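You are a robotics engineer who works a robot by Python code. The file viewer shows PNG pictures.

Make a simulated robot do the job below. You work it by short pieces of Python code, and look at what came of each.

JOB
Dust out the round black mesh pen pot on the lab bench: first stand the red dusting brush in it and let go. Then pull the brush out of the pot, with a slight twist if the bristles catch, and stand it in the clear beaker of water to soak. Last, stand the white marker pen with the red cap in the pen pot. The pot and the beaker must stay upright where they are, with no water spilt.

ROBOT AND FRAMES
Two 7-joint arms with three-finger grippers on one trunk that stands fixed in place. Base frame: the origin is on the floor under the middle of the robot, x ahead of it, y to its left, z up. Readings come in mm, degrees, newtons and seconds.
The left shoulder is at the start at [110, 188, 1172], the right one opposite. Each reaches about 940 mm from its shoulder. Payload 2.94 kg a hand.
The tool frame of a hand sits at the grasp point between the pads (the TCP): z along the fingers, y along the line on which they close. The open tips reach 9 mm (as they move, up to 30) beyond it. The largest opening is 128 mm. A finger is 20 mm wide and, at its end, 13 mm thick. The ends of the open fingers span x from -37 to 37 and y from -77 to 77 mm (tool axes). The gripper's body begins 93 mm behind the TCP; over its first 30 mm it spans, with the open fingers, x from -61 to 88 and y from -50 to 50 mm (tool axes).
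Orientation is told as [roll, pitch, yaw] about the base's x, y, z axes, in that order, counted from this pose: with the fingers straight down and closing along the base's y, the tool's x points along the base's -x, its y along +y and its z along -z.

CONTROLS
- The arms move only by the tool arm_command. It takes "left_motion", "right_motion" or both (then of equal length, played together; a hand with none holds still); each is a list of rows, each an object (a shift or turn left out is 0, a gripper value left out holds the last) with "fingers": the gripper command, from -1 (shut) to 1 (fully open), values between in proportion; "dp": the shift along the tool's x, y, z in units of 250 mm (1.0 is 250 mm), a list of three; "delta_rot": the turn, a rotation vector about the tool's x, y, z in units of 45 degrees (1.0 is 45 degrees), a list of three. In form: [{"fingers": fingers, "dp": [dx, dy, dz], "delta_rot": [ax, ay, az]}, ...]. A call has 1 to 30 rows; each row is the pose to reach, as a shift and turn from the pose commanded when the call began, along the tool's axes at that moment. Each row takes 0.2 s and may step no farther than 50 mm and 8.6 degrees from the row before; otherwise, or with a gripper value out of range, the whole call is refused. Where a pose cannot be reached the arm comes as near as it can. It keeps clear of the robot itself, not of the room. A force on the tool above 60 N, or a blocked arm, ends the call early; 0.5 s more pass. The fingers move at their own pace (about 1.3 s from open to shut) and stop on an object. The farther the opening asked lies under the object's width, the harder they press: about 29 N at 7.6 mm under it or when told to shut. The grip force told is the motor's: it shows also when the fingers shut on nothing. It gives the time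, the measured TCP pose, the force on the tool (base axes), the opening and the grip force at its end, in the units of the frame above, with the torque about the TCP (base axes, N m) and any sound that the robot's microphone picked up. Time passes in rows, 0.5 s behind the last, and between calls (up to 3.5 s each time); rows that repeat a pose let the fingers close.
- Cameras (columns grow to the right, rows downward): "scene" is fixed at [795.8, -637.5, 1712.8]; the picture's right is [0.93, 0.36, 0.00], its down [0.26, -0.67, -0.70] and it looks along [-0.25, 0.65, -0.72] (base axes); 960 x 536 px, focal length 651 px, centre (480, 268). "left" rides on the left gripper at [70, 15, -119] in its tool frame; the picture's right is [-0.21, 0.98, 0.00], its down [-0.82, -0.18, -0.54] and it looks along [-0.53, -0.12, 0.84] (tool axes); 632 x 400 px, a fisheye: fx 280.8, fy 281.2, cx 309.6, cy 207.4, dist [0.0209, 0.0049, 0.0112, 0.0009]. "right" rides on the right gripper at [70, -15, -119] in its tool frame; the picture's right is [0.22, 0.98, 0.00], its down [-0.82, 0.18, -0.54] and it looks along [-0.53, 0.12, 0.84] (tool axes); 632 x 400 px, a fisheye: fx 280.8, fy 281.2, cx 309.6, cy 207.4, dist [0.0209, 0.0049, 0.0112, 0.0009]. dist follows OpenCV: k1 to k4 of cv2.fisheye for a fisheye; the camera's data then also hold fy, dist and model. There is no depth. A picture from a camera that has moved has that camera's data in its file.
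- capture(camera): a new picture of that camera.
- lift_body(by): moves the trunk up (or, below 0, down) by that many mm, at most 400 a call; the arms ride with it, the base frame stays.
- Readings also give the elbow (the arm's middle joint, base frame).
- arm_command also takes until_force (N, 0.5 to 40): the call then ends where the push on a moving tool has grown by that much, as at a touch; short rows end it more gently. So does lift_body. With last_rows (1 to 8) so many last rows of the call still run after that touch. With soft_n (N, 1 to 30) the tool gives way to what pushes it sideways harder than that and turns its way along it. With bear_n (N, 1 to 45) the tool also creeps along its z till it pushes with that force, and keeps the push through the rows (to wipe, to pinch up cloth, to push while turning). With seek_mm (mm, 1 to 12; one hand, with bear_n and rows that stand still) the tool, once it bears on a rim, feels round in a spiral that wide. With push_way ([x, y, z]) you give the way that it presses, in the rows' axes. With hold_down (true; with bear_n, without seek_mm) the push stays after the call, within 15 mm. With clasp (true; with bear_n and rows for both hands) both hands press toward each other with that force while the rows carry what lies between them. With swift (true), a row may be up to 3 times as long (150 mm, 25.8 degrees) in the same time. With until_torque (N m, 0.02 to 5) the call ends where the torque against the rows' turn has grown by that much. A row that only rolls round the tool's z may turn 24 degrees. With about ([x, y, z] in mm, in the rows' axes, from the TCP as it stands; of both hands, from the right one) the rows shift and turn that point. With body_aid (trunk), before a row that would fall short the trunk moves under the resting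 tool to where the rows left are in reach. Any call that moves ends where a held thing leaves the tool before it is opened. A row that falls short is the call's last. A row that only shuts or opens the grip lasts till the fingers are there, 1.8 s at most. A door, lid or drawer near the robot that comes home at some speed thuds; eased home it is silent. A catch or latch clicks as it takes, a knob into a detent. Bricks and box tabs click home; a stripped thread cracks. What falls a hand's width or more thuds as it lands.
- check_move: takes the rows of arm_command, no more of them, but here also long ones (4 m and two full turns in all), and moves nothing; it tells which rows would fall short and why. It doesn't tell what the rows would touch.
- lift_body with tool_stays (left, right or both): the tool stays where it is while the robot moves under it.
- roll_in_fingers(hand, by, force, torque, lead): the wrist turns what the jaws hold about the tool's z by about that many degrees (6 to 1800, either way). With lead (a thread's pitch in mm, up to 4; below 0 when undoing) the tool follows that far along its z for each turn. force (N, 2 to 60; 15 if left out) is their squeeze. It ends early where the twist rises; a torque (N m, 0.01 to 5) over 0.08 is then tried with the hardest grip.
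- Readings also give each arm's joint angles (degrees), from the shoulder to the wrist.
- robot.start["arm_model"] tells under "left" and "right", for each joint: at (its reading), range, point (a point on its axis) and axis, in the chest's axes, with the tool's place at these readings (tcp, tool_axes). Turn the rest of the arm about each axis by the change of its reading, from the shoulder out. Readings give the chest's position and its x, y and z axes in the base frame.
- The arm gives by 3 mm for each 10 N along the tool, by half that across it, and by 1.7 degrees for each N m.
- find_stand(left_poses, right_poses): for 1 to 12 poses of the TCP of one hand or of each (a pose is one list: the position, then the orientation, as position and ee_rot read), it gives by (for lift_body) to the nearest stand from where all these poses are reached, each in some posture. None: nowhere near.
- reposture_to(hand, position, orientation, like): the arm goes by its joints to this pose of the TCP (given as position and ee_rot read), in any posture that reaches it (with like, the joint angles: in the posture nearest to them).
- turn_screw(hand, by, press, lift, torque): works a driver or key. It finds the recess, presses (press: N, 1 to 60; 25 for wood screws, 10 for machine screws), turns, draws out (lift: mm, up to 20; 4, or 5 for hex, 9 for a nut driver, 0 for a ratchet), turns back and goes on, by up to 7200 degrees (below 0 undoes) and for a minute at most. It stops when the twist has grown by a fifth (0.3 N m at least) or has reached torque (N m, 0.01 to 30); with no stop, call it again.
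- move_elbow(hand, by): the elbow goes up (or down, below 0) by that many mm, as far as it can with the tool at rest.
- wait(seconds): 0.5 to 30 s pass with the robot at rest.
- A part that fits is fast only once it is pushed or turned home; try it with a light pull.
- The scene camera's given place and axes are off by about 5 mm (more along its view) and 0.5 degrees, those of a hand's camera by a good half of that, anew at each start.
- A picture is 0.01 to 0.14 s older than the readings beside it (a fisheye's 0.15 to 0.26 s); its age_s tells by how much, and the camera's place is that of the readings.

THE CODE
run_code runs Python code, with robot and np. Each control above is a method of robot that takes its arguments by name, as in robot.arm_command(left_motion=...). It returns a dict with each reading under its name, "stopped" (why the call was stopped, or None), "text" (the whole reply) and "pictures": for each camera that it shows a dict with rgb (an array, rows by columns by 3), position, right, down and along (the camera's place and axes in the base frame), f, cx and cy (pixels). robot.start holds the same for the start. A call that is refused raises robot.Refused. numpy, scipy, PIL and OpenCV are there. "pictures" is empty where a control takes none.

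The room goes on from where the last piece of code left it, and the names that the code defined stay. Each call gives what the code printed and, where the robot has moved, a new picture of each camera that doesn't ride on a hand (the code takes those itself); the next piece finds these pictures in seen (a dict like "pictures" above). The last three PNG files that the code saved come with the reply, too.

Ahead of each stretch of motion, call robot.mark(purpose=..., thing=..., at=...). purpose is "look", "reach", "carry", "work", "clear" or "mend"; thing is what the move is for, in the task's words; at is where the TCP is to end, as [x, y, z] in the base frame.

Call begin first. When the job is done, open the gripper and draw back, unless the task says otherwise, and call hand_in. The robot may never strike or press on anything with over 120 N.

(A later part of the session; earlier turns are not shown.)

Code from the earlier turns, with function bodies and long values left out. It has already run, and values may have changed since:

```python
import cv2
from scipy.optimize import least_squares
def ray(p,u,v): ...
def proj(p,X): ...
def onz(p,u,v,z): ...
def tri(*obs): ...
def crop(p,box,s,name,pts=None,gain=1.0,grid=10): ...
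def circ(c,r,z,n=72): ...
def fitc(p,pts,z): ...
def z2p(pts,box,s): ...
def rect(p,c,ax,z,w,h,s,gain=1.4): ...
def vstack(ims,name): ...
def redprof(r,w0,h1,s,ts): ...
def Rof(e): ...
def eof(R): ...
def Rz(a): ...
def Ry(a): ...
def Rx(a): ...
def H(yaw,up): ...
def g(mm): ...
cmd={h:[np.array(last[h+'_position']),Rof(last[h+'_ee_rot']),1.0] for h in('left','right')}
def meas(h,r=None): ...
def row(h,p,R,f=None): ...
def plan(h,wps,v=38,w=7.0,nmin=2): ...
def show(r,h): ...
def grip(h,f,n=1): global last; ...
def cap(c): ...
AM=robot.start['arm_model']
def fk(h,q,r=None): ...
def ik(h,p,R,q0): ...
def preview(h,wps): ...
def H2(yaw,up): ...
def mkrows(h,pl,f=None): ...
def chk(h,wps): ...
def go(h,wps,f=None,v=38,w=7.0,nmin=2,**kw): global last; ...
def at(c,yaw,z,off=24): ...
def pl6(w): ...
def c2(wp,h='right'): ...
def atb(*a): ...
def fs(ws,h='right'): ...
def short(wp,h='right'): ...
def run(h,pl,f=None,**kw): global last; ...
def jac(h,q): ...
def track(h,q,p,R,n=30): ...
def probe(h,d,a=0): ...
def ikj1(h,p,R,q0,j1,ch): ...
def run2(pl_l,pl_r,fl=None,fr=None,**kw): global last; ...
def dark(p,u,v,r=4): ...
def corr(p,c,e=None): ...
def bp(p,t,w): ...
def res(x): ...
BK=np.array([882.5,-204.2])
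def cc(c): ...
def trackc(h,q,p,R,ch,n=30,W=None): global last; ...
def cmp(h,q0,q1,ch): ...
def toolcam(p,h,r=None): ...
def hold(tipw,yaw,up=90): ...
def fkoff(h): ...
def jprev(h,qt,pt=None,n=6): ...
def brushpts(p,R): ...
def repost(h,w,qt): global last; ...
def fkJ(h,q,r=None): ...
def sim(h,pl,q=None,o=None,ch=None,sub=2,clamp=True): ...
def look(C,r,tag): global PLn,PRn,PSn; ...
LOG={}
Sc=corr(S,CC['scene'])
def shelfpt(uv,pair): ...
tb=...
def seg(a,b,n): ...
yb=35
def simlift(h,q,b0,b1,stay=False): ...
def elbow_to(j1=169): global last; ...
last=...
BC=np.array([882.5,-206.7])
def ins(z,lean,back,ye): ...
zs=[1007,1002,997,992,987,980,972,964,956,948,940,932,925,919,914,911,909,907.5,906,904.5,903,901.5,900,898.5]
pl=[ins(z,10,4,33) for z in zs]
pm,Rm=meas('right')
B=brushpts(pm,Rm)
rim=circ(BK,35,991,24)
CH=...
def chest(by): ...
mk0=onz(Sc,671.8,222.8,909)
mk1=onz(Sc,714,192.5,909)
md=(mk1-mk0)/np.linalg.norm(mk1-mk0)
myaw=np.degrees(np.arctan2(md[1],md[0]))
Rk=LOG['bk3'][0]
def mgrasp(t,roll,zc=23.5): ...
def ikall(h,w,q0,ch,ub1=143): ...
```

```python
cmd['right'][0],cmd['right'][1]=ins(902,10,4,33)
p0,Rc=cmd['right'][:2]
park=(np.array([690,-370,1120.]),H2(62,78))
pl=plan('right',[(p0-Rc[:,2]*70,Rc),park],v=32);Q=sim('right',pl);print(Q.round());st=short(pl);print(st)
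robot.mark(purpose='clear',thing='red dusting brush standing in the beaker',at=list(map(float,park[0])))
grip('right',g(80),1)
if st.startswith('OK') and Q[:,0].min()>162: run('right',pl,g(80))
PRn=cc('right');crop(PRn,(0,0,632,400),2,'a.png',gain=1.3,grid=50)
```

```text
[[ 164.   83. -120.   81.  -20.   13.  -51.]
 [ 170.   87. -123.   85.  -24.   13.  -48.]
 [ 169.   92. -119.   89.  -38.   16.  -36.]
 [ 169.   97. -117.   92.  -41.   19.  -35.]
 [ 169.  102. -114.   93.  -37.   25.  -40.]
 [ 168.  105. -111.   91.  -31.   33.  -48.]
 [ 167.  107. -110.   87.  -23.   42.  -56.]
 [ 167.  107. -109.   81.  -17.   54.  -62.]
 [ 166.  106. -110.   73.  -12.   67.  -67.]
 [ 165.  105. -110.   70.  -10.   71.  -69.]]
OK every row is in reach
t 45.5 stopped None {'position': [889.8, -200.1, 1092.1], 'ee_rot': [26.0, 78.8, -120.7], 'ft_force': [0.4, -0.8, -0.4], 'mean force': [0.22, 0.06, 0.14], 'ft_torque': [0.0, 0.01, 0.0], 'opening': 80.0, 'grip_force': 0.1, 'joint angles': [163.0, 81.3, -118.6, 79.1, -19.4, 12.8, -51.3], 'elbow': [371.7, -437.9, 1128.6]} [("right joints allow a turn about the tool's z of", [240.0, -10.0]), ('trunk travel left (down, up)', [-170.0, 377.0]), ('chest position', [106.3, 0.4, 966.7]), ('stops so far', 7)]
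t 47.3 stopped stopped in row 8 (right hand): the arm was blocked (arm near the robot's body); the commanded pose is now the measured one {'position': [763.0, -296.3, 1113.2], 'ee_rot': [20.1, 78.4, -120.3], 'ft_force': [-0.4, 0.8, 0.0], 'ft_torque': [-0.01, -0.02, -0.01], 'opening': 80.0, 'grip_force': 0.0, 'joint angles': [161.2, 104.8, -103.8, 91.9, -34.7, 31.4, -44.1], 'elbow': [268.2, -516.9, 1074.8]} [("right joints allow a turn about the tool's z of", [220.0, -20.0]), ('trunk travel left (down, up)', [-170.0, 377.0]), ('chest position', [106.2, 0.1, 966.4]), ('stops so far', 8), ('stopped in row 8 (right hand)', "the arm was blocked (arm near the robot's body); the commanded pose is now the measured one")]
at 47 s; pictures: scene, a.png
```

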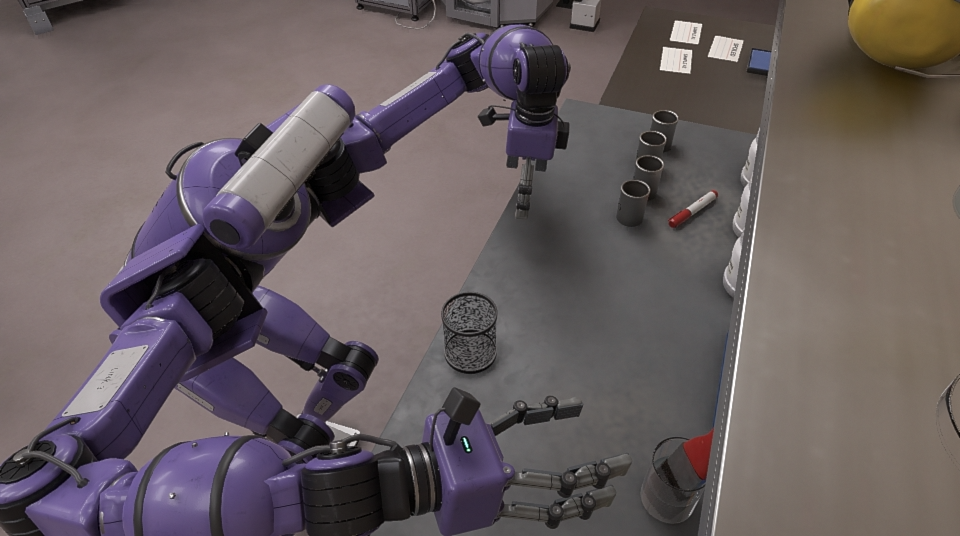

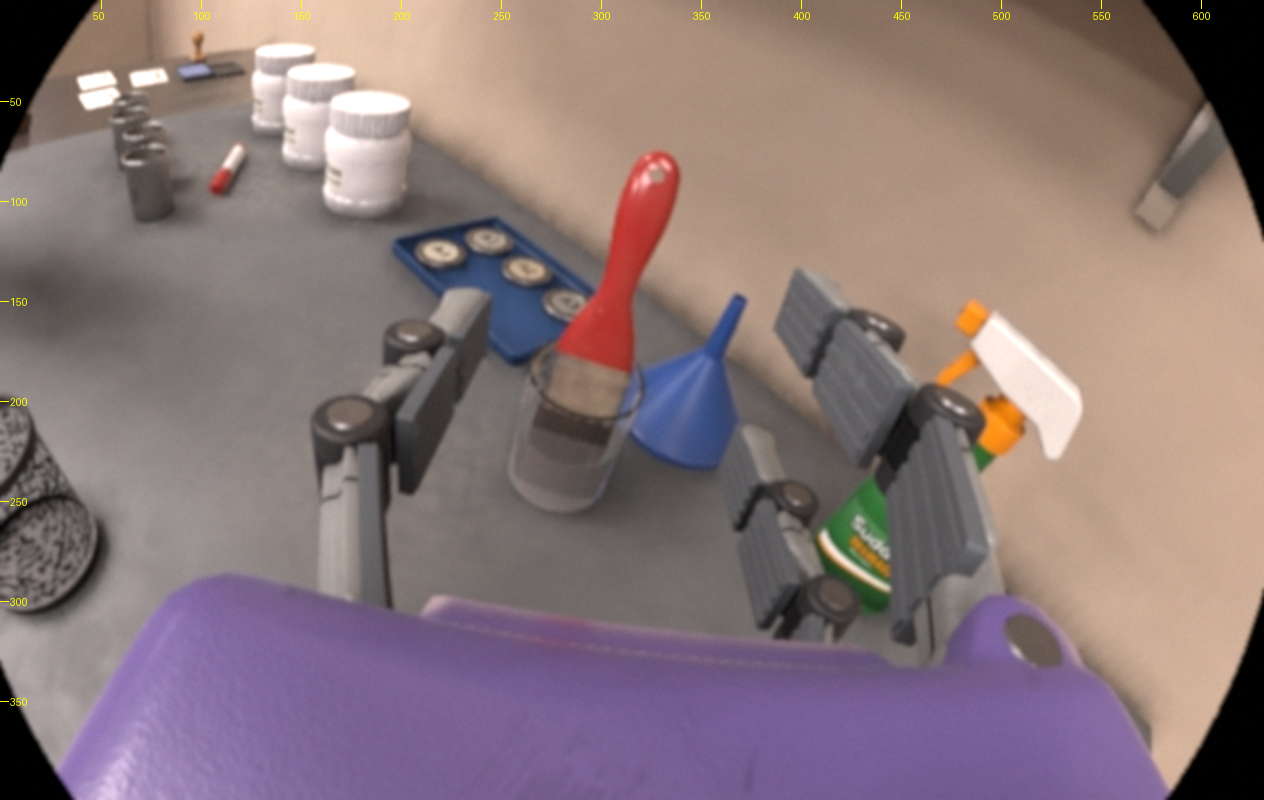

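```python
for h in('left','right'):cmd[h][0],cmd[h][1]=meas(h)
print(cmd['left'][0],last['left_joint angles'])
PLn=cc('left');crop(PLn,(0,0,632,400),2,'a.png',gain=1.5,grid=50)
def box(x,y,z,n=(3,3,4)): return np.array(np.meshgrid(np.linspace(*x,n[0]),np.linspace(*y,n[1]),np.linspace(*z,n[2]))).reshape(3,-1).T
def handpts(w):
    zt=30-(80-np.sqrt(80**2-(w/2-10)**2));P_=[]
    for xc,sg in((0,-1),(27,1),(-27,1)):
        P_.append(box((xc-10,xc+10),(sg*w/2,sg*(w/2+13)),(zt-20,zt)))
        P_.append(box((xc-12,xc+12),(sg*w/2,sg*(w/2+21)),(zt-65,zt-20),(3,3,7)))
        for s in np.linspace(0,1,6):
            yc=(w/2+11)*(1-s)+25*s;zc=(zt-60)*(1-s)-88*s;P_.append(box((xc-11,xc+11),(sg*(yc-11),sg*(yc+11)),(zc,zc),(3,3,1)))
    P_.append(box((-75,90),(-50,50),(-170,-85),(9,6,3)));return np.concatenate(P_)
OBS=[(718,328,26,972),(728,413,26,972),(718,498,26,972),(950,215,50,1040),(950,370,50,1040),(950,520,50,1040)]
def clear(p,R,hp,obs=OBS):
    X=p+hp@R.T;return min(np.hypot(np.maximum(np.hypot(X[:,0]-x,X[:,1]-y)-r,0),np.maximum(X[:,2]-z,0)).min() for x,y,r,z in obs)
mk0=np.array([798.5,326,909.5]);mk1=np.array([861,444.5,909.]);md=(mk1-mk0)/np.linalg.norm(mk1-mk0);myaw=np.degrees(np.arctan2(md[1],md[0]))
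gp=mgrasp(28,6);hov=mgrasp(22,8);hov=(hov[0]+[0,0,38],hov[1])
mid=(np.array([715,215,975.]),Ry(-8)@H(45,0));mid2=(np.array([792,275,975.]),Ry(-8)@H(58,0))
pl=plan('left',[mid,mid2,hov]);Q=sim('left',pl+seg(hov,gp,2),clamp=False);print(short(pl+[gp],'left'))
for i,((p,R),qq) in enumerate(zip(pl+seg(hov,gp,2),Q)): print(p.round(),qq.round(),round(clear(p,R,handpts(max(36,128-max(0,i-1)*19))),1))
```

```text
[531.1 248.6 976.5] [137.6, 90.5, -61.2, 107.4, 117.0, -115.1, 70.9]
OK every row is in reach
[544. 243. 976.] [ 138.   89.  -62.  106.  115. -114.   73.] 122.4
[582. 229. 976.] [ 138.   85.  -63.  102.  110. -112.   77.] 103.1
[620. 220. 976.] [ 139.   82.  -64.   97.  106. -110.   80.] 73.9
[657. 216. 975.] [ 139.   78.  -65.   91.  101. -109.   83.] 49.5
[691. 215. 975.] [ 139.   75.  -66.   85.   98. -107.   85.] 29.9
[725. 216. 975.] [ 140.   71.  -68.   77.   95. -107.   85.] 25.1
[760. 236. 975.] [ 141.   67.  -69.   66.   92. -106.   83.] 25.9
[788. 266. 975.] [ 142.   65.  -70.   55.   90. -106.   79.] 27.1
[799. 298. 974.] [ 142.   64.  -71.   47.   89. -105.   75.] 20.4
[805. 334. 972.] [ 142.   63.  -71.   38.   89. -105.   69.] 9.7
[806. 347. 971.] [ 142.   63.  -71.   34.   89. -105.   66.] 9.0
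[808. 349. 952.] [ 141.   63.  -71.   35.   89. -104.   66.] 9.2
[809. 352. 933.] [ 139.   63.  -71.   35.   89. -103.   66.] 10.8
at 47 s; pictures: scene, a.png
```

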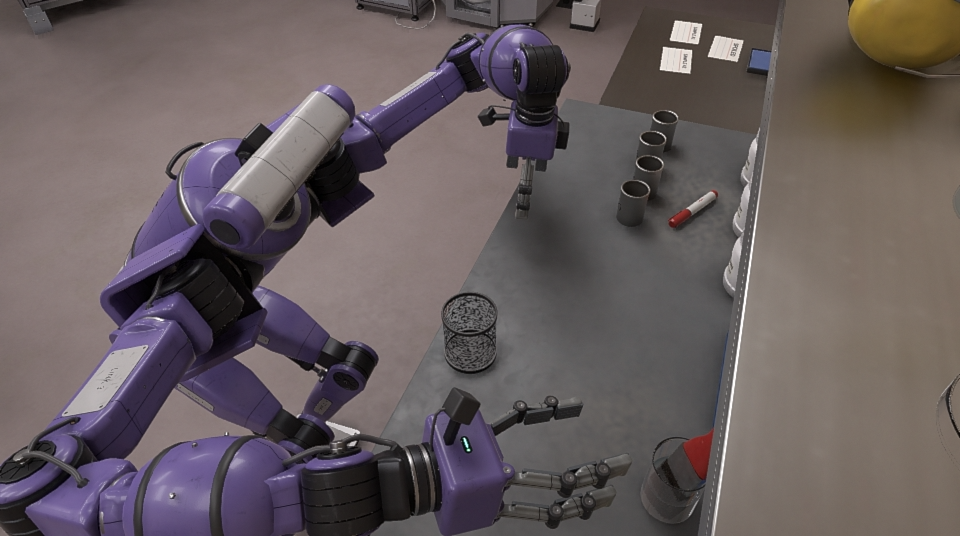

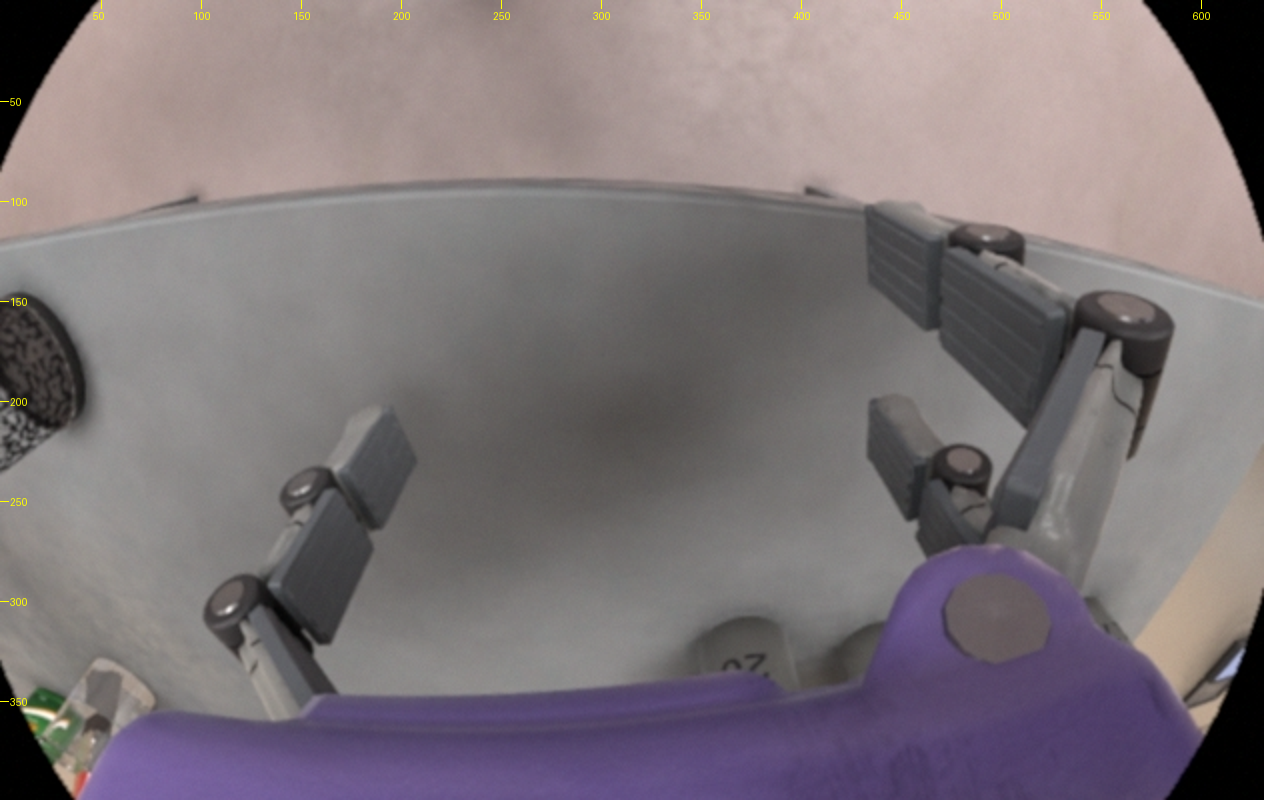

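```python
mid=(np.array([712,203,977.]),Ry(-8)@H(45,0));mid2=(np.array([785,245,975.]),Ry(-8)@H(57,0));hov=(np.array([802,300,972.]),H(myaw,0)@Rx(7))
pl=plan('left',[mid,mid2,hov],v=34);Q=sim('left',pl,clamp=False);st=short(pl+[gp],'left');print(st)
cl=[round(clear(p,R,handpts(max(36,128-max(0,i-2)*19))),1) for i,(p,R) in enumerate(pl)];print(cl,Q[:,0].max(),Q[-1])
if st.startswith('OK') and min(cl)>15:
    robot.mark(purpose='reach',thing='white marker pen with the red cap',at=list(map(float,gp[0])))
    run('left',pl,g(36))
PLn=cc('left');PSn=cc('scene');PRn=cc('right');LOG['m0']=(PRn,PSn,PLn,dict(last))
pts=np.r_[[mk0,mk1],circ(OBS[0][:2],26,968,16),circ(OBS[1][:2],26,968,16)]
crop(PLn,(0,0,632,400),2,'a.png',pts=proj(PLn,pts),gain=1.5,grid=50)
pm,Rm=meas('left');hw=last['left_opening']/2
tp=np.array([[10,-hw,29.6],[-10,-hw,29.6],[37,hw,29.6],[17,hw,29.6],[-17,hw,29.6],[-37,hw,29.6]])
crop(PLn,(240,100,420,310),5,'b.png',pts=proj(PLn,np.r_[pts,pm+tp@Rm.T]),gain=1.8)
crop(PSn,(600,130,760,270),7,'c.png',pts=proj(PSn,np.r_[pts,pm+tp@Rm.T]),gain=1.5)
```

```text
OK every row is in reach
[np.float64(123.9), np.float64(109.6), np.float64(87.5), np.float64(65.8), np.float64(46.3), np.float64(35.1), np.float64(33.0), np.float64(36.6), np.float64(34.8), np.float64(27.5), np.float64(22.0)] 142.20325964270128 [ 142.2    62.07  -70.66   41.3    90.21 -106.01   74.24]
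t 48.4 stopped stopped in row 4 (left hand): the arm was blocked (arm near the robot's body); the commanded pose is now the measured one {'position': [561.6, 234.3, 975.7], 'ee_rot': [-0.2, 1.1, 20.7], 'ft_force': [-0.1, -0.4, 0.5], 'ft_torque': [-0.01, 0.03, 0.02], 'opening': 36.1, 'grip_force': 0.1, 'joint angles': [137.0, 86.7, -60.7, 104.2, 113.1, -113.4, 76.0], 'elbow': [367.4, 469.6, 1067.2]} [("left joints allow a turn about the tool's z of", [240.0, 0.0]), ('trunk travel left (down, up)', [-170.0, 377.0]), ('chest position', [106.4, 0.2, 966.4]), ('stops so far', 9), ('stopped in row 4 (left hand)', "the arm was blocked (arm near the robot's body); the commanded pose is now the measured one")]
at 48 s; pictures: scene, a.png, b.png, c.png
```

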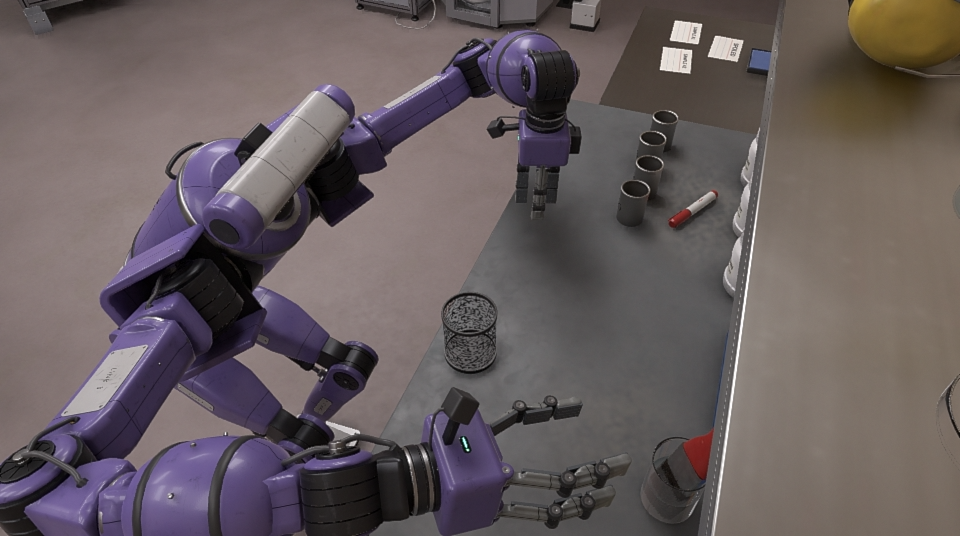

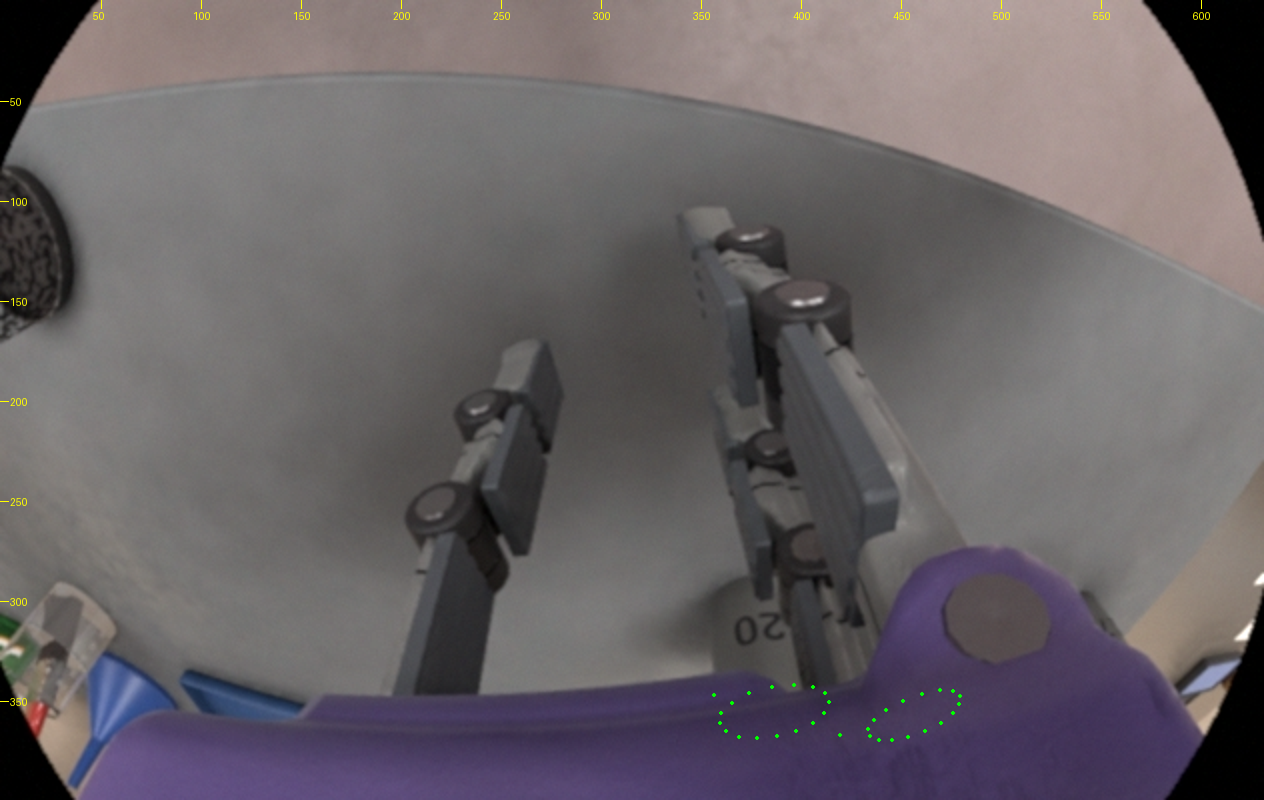

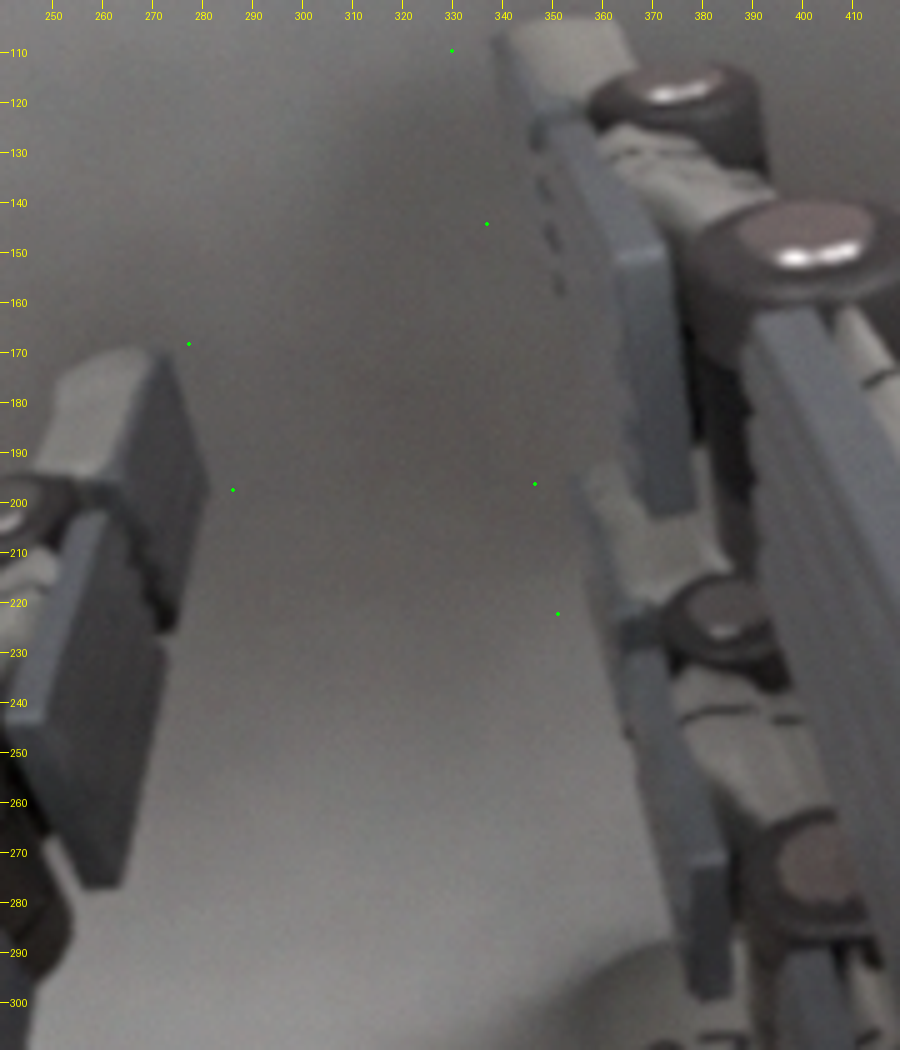

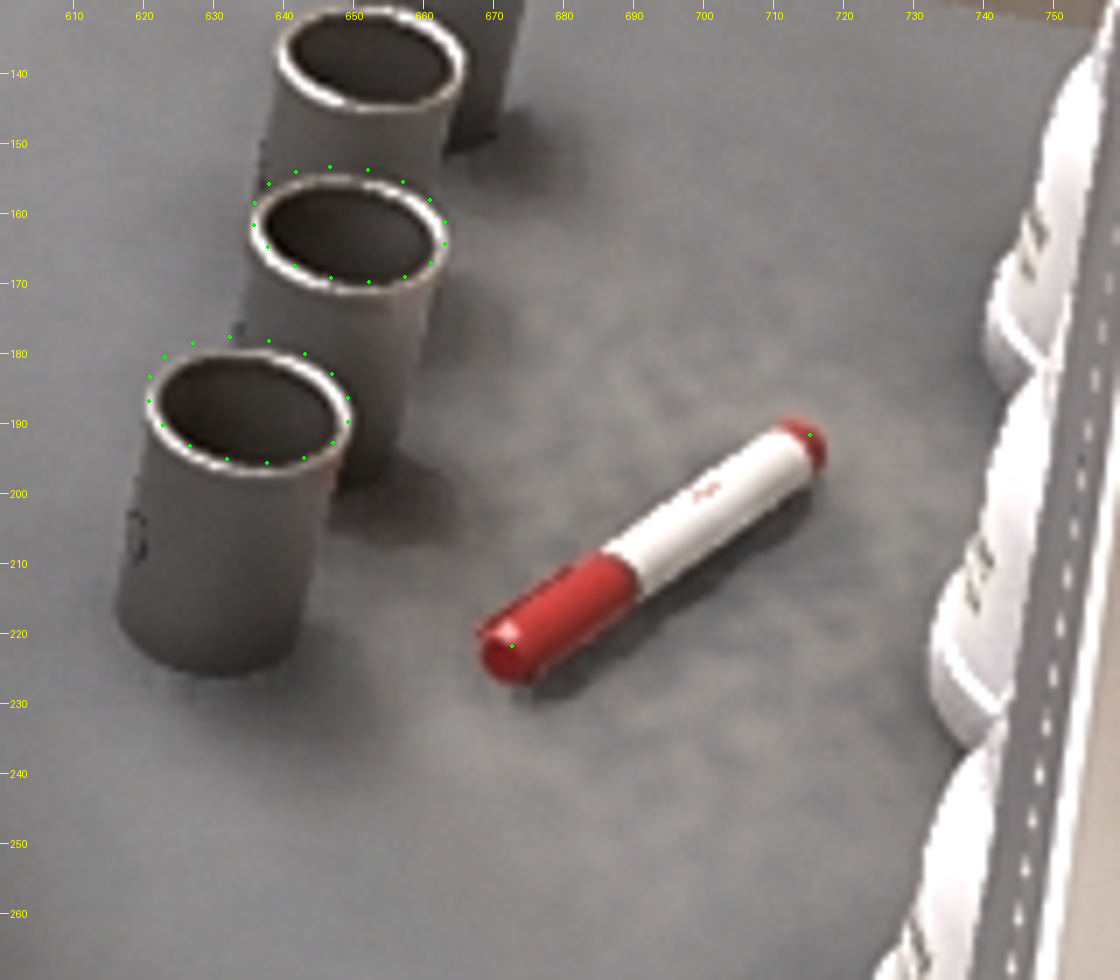

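```python
p0,Rc=cmd['left'][:2];q=np.array(last['left_joint angles'])
for t in (-10,10):print(t,sim('left',[(p0,Rc@Rz(t))],clamp=False)[-1]-q)
print(Q[:5].round(1))
for d in ([0,0,-10],[0,0,-30],[0,0,-60],[0,0,-150],[0,0,-300],[50,0,0],[150,0,0],[200,0,-100],[0,-200,0],[0,-200,-100]): probe('left',d)
for a,dz in ((20,30),(20,60),(30,100),(40,150),(50,250),(60,350)):
    w=(p0+[238*np.sin(np.radians(a)),0,dz+238*(1-np.cos(np.radians(a)))],Ry(-a)@Rc);print(a,dz,short([w],'left'),sim('left',seg((p0,Rc),w,10),clamp=False)[-1].round())
```

```text
-10 [ 0.68  0.14 -0.9   0.06  0.1   0.29  9.92]
10 [-0.65 -0.16  0.89  0.02 -0.19 -0.32 -9.79]
[[ 137.8   89.   -61.5  106.3  115.6 -114.3   72.8]
 [ 138.5   85.   -62.4  102.9  111.3 -112.3   77.4]
 [ 139.    81.5  -63.5   98.7  106.9 -110.5   81.2]
 [ 139.4   78.2  -64.7   93.8  102.9 -109.1   83.9]
 [ 139.8   75.   -65.9   88.    99.4 -107.9   85.8]]
left [  0.   0. -10.] 0 OK every row is in reach len 10 [ 136.   87.  -61.  105.  113. -112.   76.]
left [  0.   0. -30.] 0 OK every row is in reach len 30 [ 134.   88.  -62.  108.  112. -110.   76.]
left [  0.   0. -60.] 0 OK every row is in reach len 60 [ 131.   89.  -63.  110.  110. -106.   76.]
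left [   0.    0. -150.] 0 OK every row is in reach len 150 [122.  91. -67. 116. 104. -95.  76.]
left [   0.    0. -300.] 0 OK every row is in reach len 300 [109.  88. -74. 118.  90. -78.  77.]
left [50.  0.  0.] 0 OK every row is in reach len 50 [ 137.   81.  -62.   94.  108. -114.   70.]
left [150.   0.   0.] 0 row 1 (row 1:  body; short by 63.0 mm and 0.0 degrees len 87 [ 138.   77.  -64.   86.  104. -115.   66.]
left [ 200.    0. -100.] 0 OK every row is in reach len 224 [ 132.   65.  -69.   63.   94. -105.   50.]
left [   0. -200.    0.] 0 OK every row is in reach len 200 [ 144.   60.  -64.  100.  113. -109.   98.]
left [   0. -200. -100.] 0 OK every row is in reach len 224 [ 135.   62.  -67.  109.  106. -100.  100.]
20 30 OK every row is in reach [ 140.   85.  -59.  101.   97. -105.   70.]
20 60 OK every row is in reach [ 143.   83.  -58.   97.   97. -109.   69.]
30 100 row 1 (row 1:  body; short by 120.0 mm and 20.0 degrees [ 147.   80.  -58.   91.   89. -107.   64.]
40 150 row 1 (row 1:  body; short by 223.0 mm and 34.0 degrees [ 153.   75.  -58.   82.   81. -104.   58.]
50 250 row 1 (row 1:  body; short by 364.0 mm and 48.0 degrees [ 166.   64.  -60.   59.   72. -101.   45.]
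60 350 row 1 (row 1:  body; short by 495.0 mm and 58.0 degrees; the last pose is in reach with the trunk moved by 150.0 mm [186.  39. -65.   1.  63. -86.  17.]
at 48 s; pictures: scene
```

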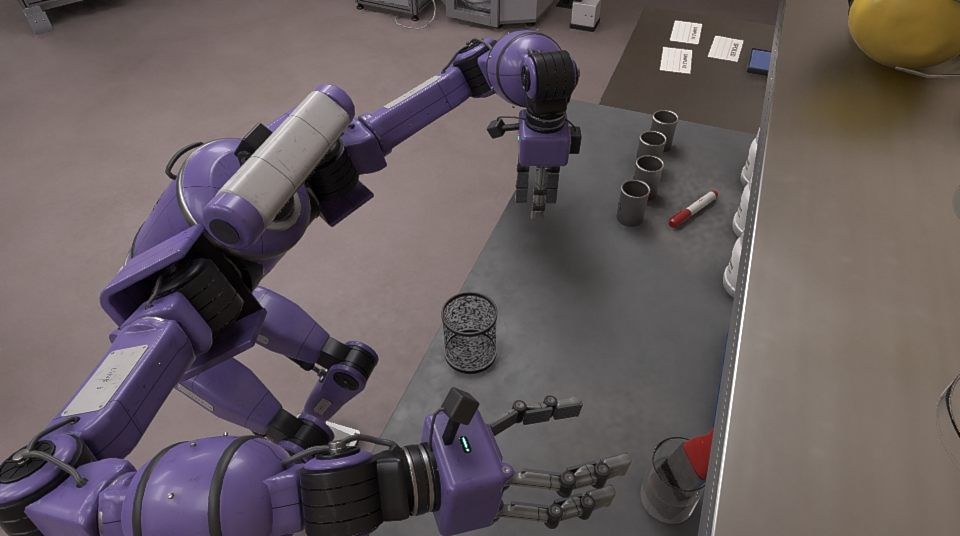

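```python
OBS=[(717,323,26,970),(727,408,26,970),(718,494,26,970),(950,215,50,1040),(950,370,50,1040),(950,520,50,1040)]
mk0=np.array([798,324.5,909.5]);mk1=np.array([860,442.5,909.]);md=(mk1-mk0)/np.linalg.norm(mk1-mk0);myaw=np.degrees(np.arctan2(md[1],md[0]))
gp=mgrasp(28,7);hp=handpts(36)
hov=(np.array([800,300,955.]),H(myaw,0)@Rx(8))
rng=np.random.default_rng(1);out=[]
for i in range(500):
    v=[rng.uniform(640,740),rng.uniform(200,245),rng.uniform(950,975),rng.uniform(4,32),rng.uniform(15,70),rng.uniform(-15,15),rng.uniform(6,25),rng.uniform(45,75)]
    wps=[(np.array(v[:3]),Rx(v[5])@Ry(-v[3])@H(v[4],0)),(np.array([788,250,958.]),Ry(-v[6])@H(v[7],0)),hov]
    pl=plan('left',wps,v=34);Q=sim('left',pl+seg(hov,gp,2),clamp=False)
    out.append([Q[1:,0].max(),Q[0,0],Q[-3,0],Q[-1,0],Q[1:,5].min(),len(pl),min(clear(p,R,hp) for p,R in pl),min((p+hp@R.T)[:,2].min() for p,R in pl),*v])
out=np.array(out);ok=out[(out[:,6]>18)&(out[:,7]>914)];print(ok[np.argsort(ok[:,2])][:12].round(1));print(ok[np.argsort(ok[:,5]+ok[:,2]/10)][:5].round(1))
```

```text
[]
[]
at 48 s; pictures: none, as the robot has not moved
```

```python
print(clear(*hov,hp),clear(*gp,hp));print(out[np.argsort(out[:,2])][:12].round(1));print(out[np.argsort(out[:,5]+out[:,2]/10)][:5].round(1))
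```

```text
17.5562994759148 9.143078400931799
[[ 137.4  137.2  137.2  136.3 -110.3   20.    17.6  917.   696.9  222.5  965.7   28.6   22.6   11.9   10.    72.7]
 [ 137.2  137.1  137.2  136.3 -110.6   19.    15.3  914.5  732.6  236.4  960.8   25.5   27.9   12.1   11.3   74.4]
 [ 137.7  137.3  137.3  136.4 -111.3   17.    17.6  915.7  723.1  220.4  968.2   27.8   18.    13.7   16.5   54.9]
 [ 138.   137.1  137.3  136.4 -110.6   18.    17.6  921.4  720.5  232.3  967.7   25.8   19.4   10.5    6.6   61.8]
 [ 138.1  137.3  137.4  136.5 -110.5   17.    17.6  921.4  689.3  218.   970.9   26.2   32.8   14.5    6.9   72.3]
 [ 137.4  137.1  137.4  136.5 -110.8   21.    17.6  907.   713.8  223.1  951.6   24.2   26.2   12.1   24.8   73.5]
 [ 138.3  137.3  137.4  136.5 -112.1   22.    17.6  913.7  717.1  204.9  973.6   22.9   18.4   10.1   24.5   70.1]
 [ 137.8  137.2  137.4  136.5 -110.6   18.    17.6  918.4  710.6  225.2  962.1   28.    17.7   13.1    7.6   46.4]
 [ 137.5  137.2  137.4  136.5 -112.8   17.    11.1  912.2  726.1  244.1  959.8   21.4   21.2   14.9   23.    53.8]
 [ 137.5  137.1  137.5  136.5 -111.    20.    17.6  916.1  682.6  217.8  964.3   21.8   17.2    9.4   16.    72.6]
 [ 137.5  137.2  137.5  136.6 -110.1   19.    17.6  913.6  645.2  218.6  961.2   27.2   22.1   11.    13.7   70.6]
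 [ 137.7  137.2  137.5  136.6 -111.4   21.    17.6  915.3  686.6  204.1  965.8   21.3   16.8    9.2   20.9   72.5]]
[[ 138.4  137.   138.4  137.3 -108.    10.    17.6  915.8  725.6  225.   960.8   19.8   44.6    3.6   16.3   54.2]
 [ 138.5  136.8  138.5  137.4 -108.7   10.     5.   917.2  671.8  240.4  958.6   13.3   31.7    2.1   15.5   56.4]
 [ 138.5  137.   138.5  137.4 -111.7   10.     6.9  916.   708.9  239.9  964.7   10.4   37.3    3.6   16.8   50.8]
 [ 138.5  137.4  138.5  137.4 -109.8   10.    17.6  920.3  650.8  202.   968.8   13.7   30.2    5.3   10.6   56.2]
 [ 139.6  137.2  138.6  137.5 -114.1   10.    17.4  921.1  714.1  229.3  965.2    5.    38.6    5.6    9.    56.6]]
at 48 s; pictures: none, as the robot has not moved
```

```python
mid=(np.array([718,212,968.]),Ry(-19)@H(42,0))
pl=plan('left',[mid],v=34);Q=sim('left',pl,clamp=False);st=short(pl,'left');print(st,Q[:,0],[round(clear(p,R,hp)) for p,R in pl],min((p+hp@R.T)[:,2].min() for p,R in pl))
robot.mark(purpose='reach',thing='white marker pen with the red cap',at=list(map(float,gp[0])))
r=run('left',pl,g(36))
q=np.array(last['left_joint angles']);a,b,pts=fk('left',q)
hov=(np.array([801,296,960.]),H(myaw,0)@Rx(8));mid2=(np.array([786,245,963.]),Ry(-13)@H(56,0))
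pl=plan('left',[mid2,hov],v=30)
for dj in (0,3,6,9):
    q2,e=ikj1('left',a,b,q,q[0]-dj,last);Q=sim('left',pl+seg(hov,gp,2),q2,clamp=False);print(dj,round(fk('left',q2)[2][3][2]-pts[3][2]),Q[:,0].max().round(1),Q[:,5].min().round(1),Q[-1].round())
```

```text
OK every row is in reach [136.98 136.86 136.72 136.57 136.44 136.39] [106, 80, 56, 38, 34, 35] 924.3083856184627
t 50.2 stopped None {'position': [718.0, 211.5, 967.4], 'ee_rot': [-12.6, -14.1, 42.9], 'ft_force': [0.6, -0.2, -0.1], 'ft_torque': [-0.06, 0.03, 0.04], 'opening': 36.0, 'grip_force': 0.0, 'joint angles': [136.3, 76.6, -64.1, 91.2, 89.9, -98.8, 87.1], 'elbow': [416.3, 426.0, 1062.4]} [("left joints allow a turn about the tool's z of", [260.0, -80.0]), ('trunk travel left (down, up)', [-170.0, 377.0]), ('chest position', [106.1, 0.8, 965.0]), ('stops so far', 9)]
0 0 139.3 -104.8 [ 137.   64.  -69.   39.   88. -103.   69.]
3 -10 137.7 -106.3 [ 136.   64.  -65.   39.   85. -104.   68.]
6 -21 136.1 -107.7 [ 135.   63.  -60.   39.   82. -106.   68.]
9 -33 134.6 -109.2 [ 133.   63.  -56.   39.   79. -107.   68.]
at 50 s; pictures: scene
```

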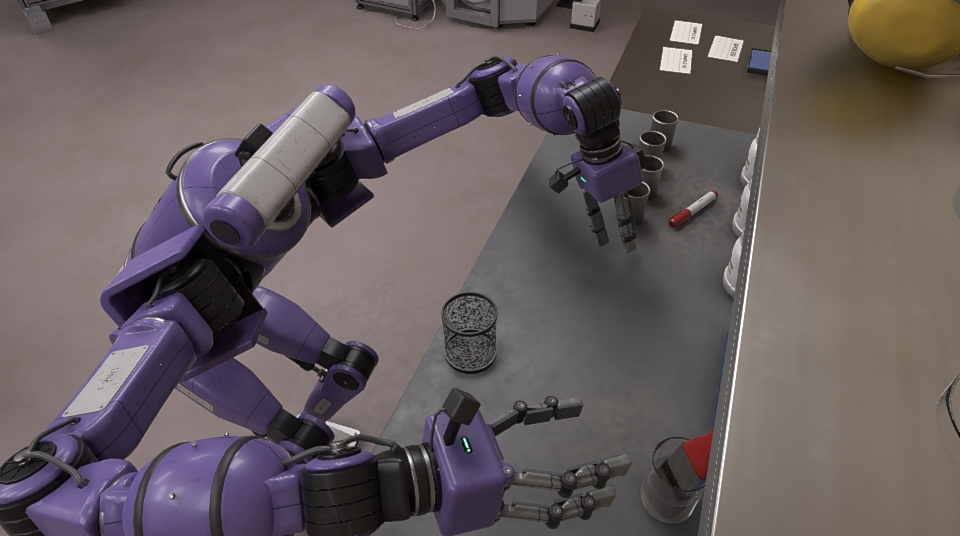

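```python
last=robot.move_elbow(hand='left',by=-40);show(last,'left')
pl=plan('left',[mid2,hov],v=30);Q=sim('left',pl+seg(hov,gp,2),clamp=False);st=short(pl+[gp],'left');cl=[round(clear(p,R,hp)) for p,R in pl];print(st,Q[:,0],Q[:,5],cl)
if st.startswith('OK') and min(cl)>15: run('left',pl,g(36))
def lookm(tag):
    global PLn,PSn,PRn
    PLn=cc('left');PSn=cc('scene');PRn=cc('right');LOG[tag]=(PRn,PSn,PLn,dict(last))
    pts=np.r_[[mk0,mk1],circ(OBS[0][:2],26,968,16),circ(OBS[1][:2],26,968,16)]
    crop(PLn,(0,0,632,400),2,'a.png',pts=proj(PLn,pts),gain=1.5,grid=50)
    pm,Rm=meas('left');hw=last['left_opening']/2
    tp=np.array([[10,-hw,29.6],[-10,-hw,29.6],[37,hw,29.6],[17,hw,29.6],[-17,hw,29.6],[-37,hw,29.6]])
    crop(PLn,(240,90,420,310),5,'b.png',pts=proj(PLn,np.r_[pts,pm+tp@Rm.T]),gain=1.5)
    crop(PSn,(600,130,760,270),7,'c.png',pts=proj(PSn,np.r_[pts,pm+tp@Rm.T]),gain=1.5)
lookm('m1')
```

```text
t 51.4 stopped None {'position': [717.7, 211.6, 967.1], 'ee_rot': [-12.9, -14.0, 43.6], 'ft_force': [1.1, 0.1, -0.5], 'ft_torque': [0.0, -0.01, -0.02], 'opening': 36.2, 'grip_force': 0.1, 'joint angles': [125.2, 72.1, -46.4, 91.0, 82.4, -107.2, 87.0], 'elbow': [437.2, 415.0, 1020.6]} [('trunk travel left (down, up)', [-170.0, 377.0]), ('chest position', [105.9, 0.8, 965.2]), ('stops so far', 9)]
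row 5, 6, 7 (row 5:  body; short by 16.0 mm and 3.0 degrees; the last pose is in reach with the trunk moved by 50.0 mm [125.91 127.8  129.58 131.09 132.82 133.49 132.79 132.48] [-107.3  -107.63 -108.01 -108.75 -109.75 -110.21 -109.01 -107.65] [34, 34, 36, 33, 27, 21]
at 51 s; pictures: scene, a.png, b.png, c.png
```

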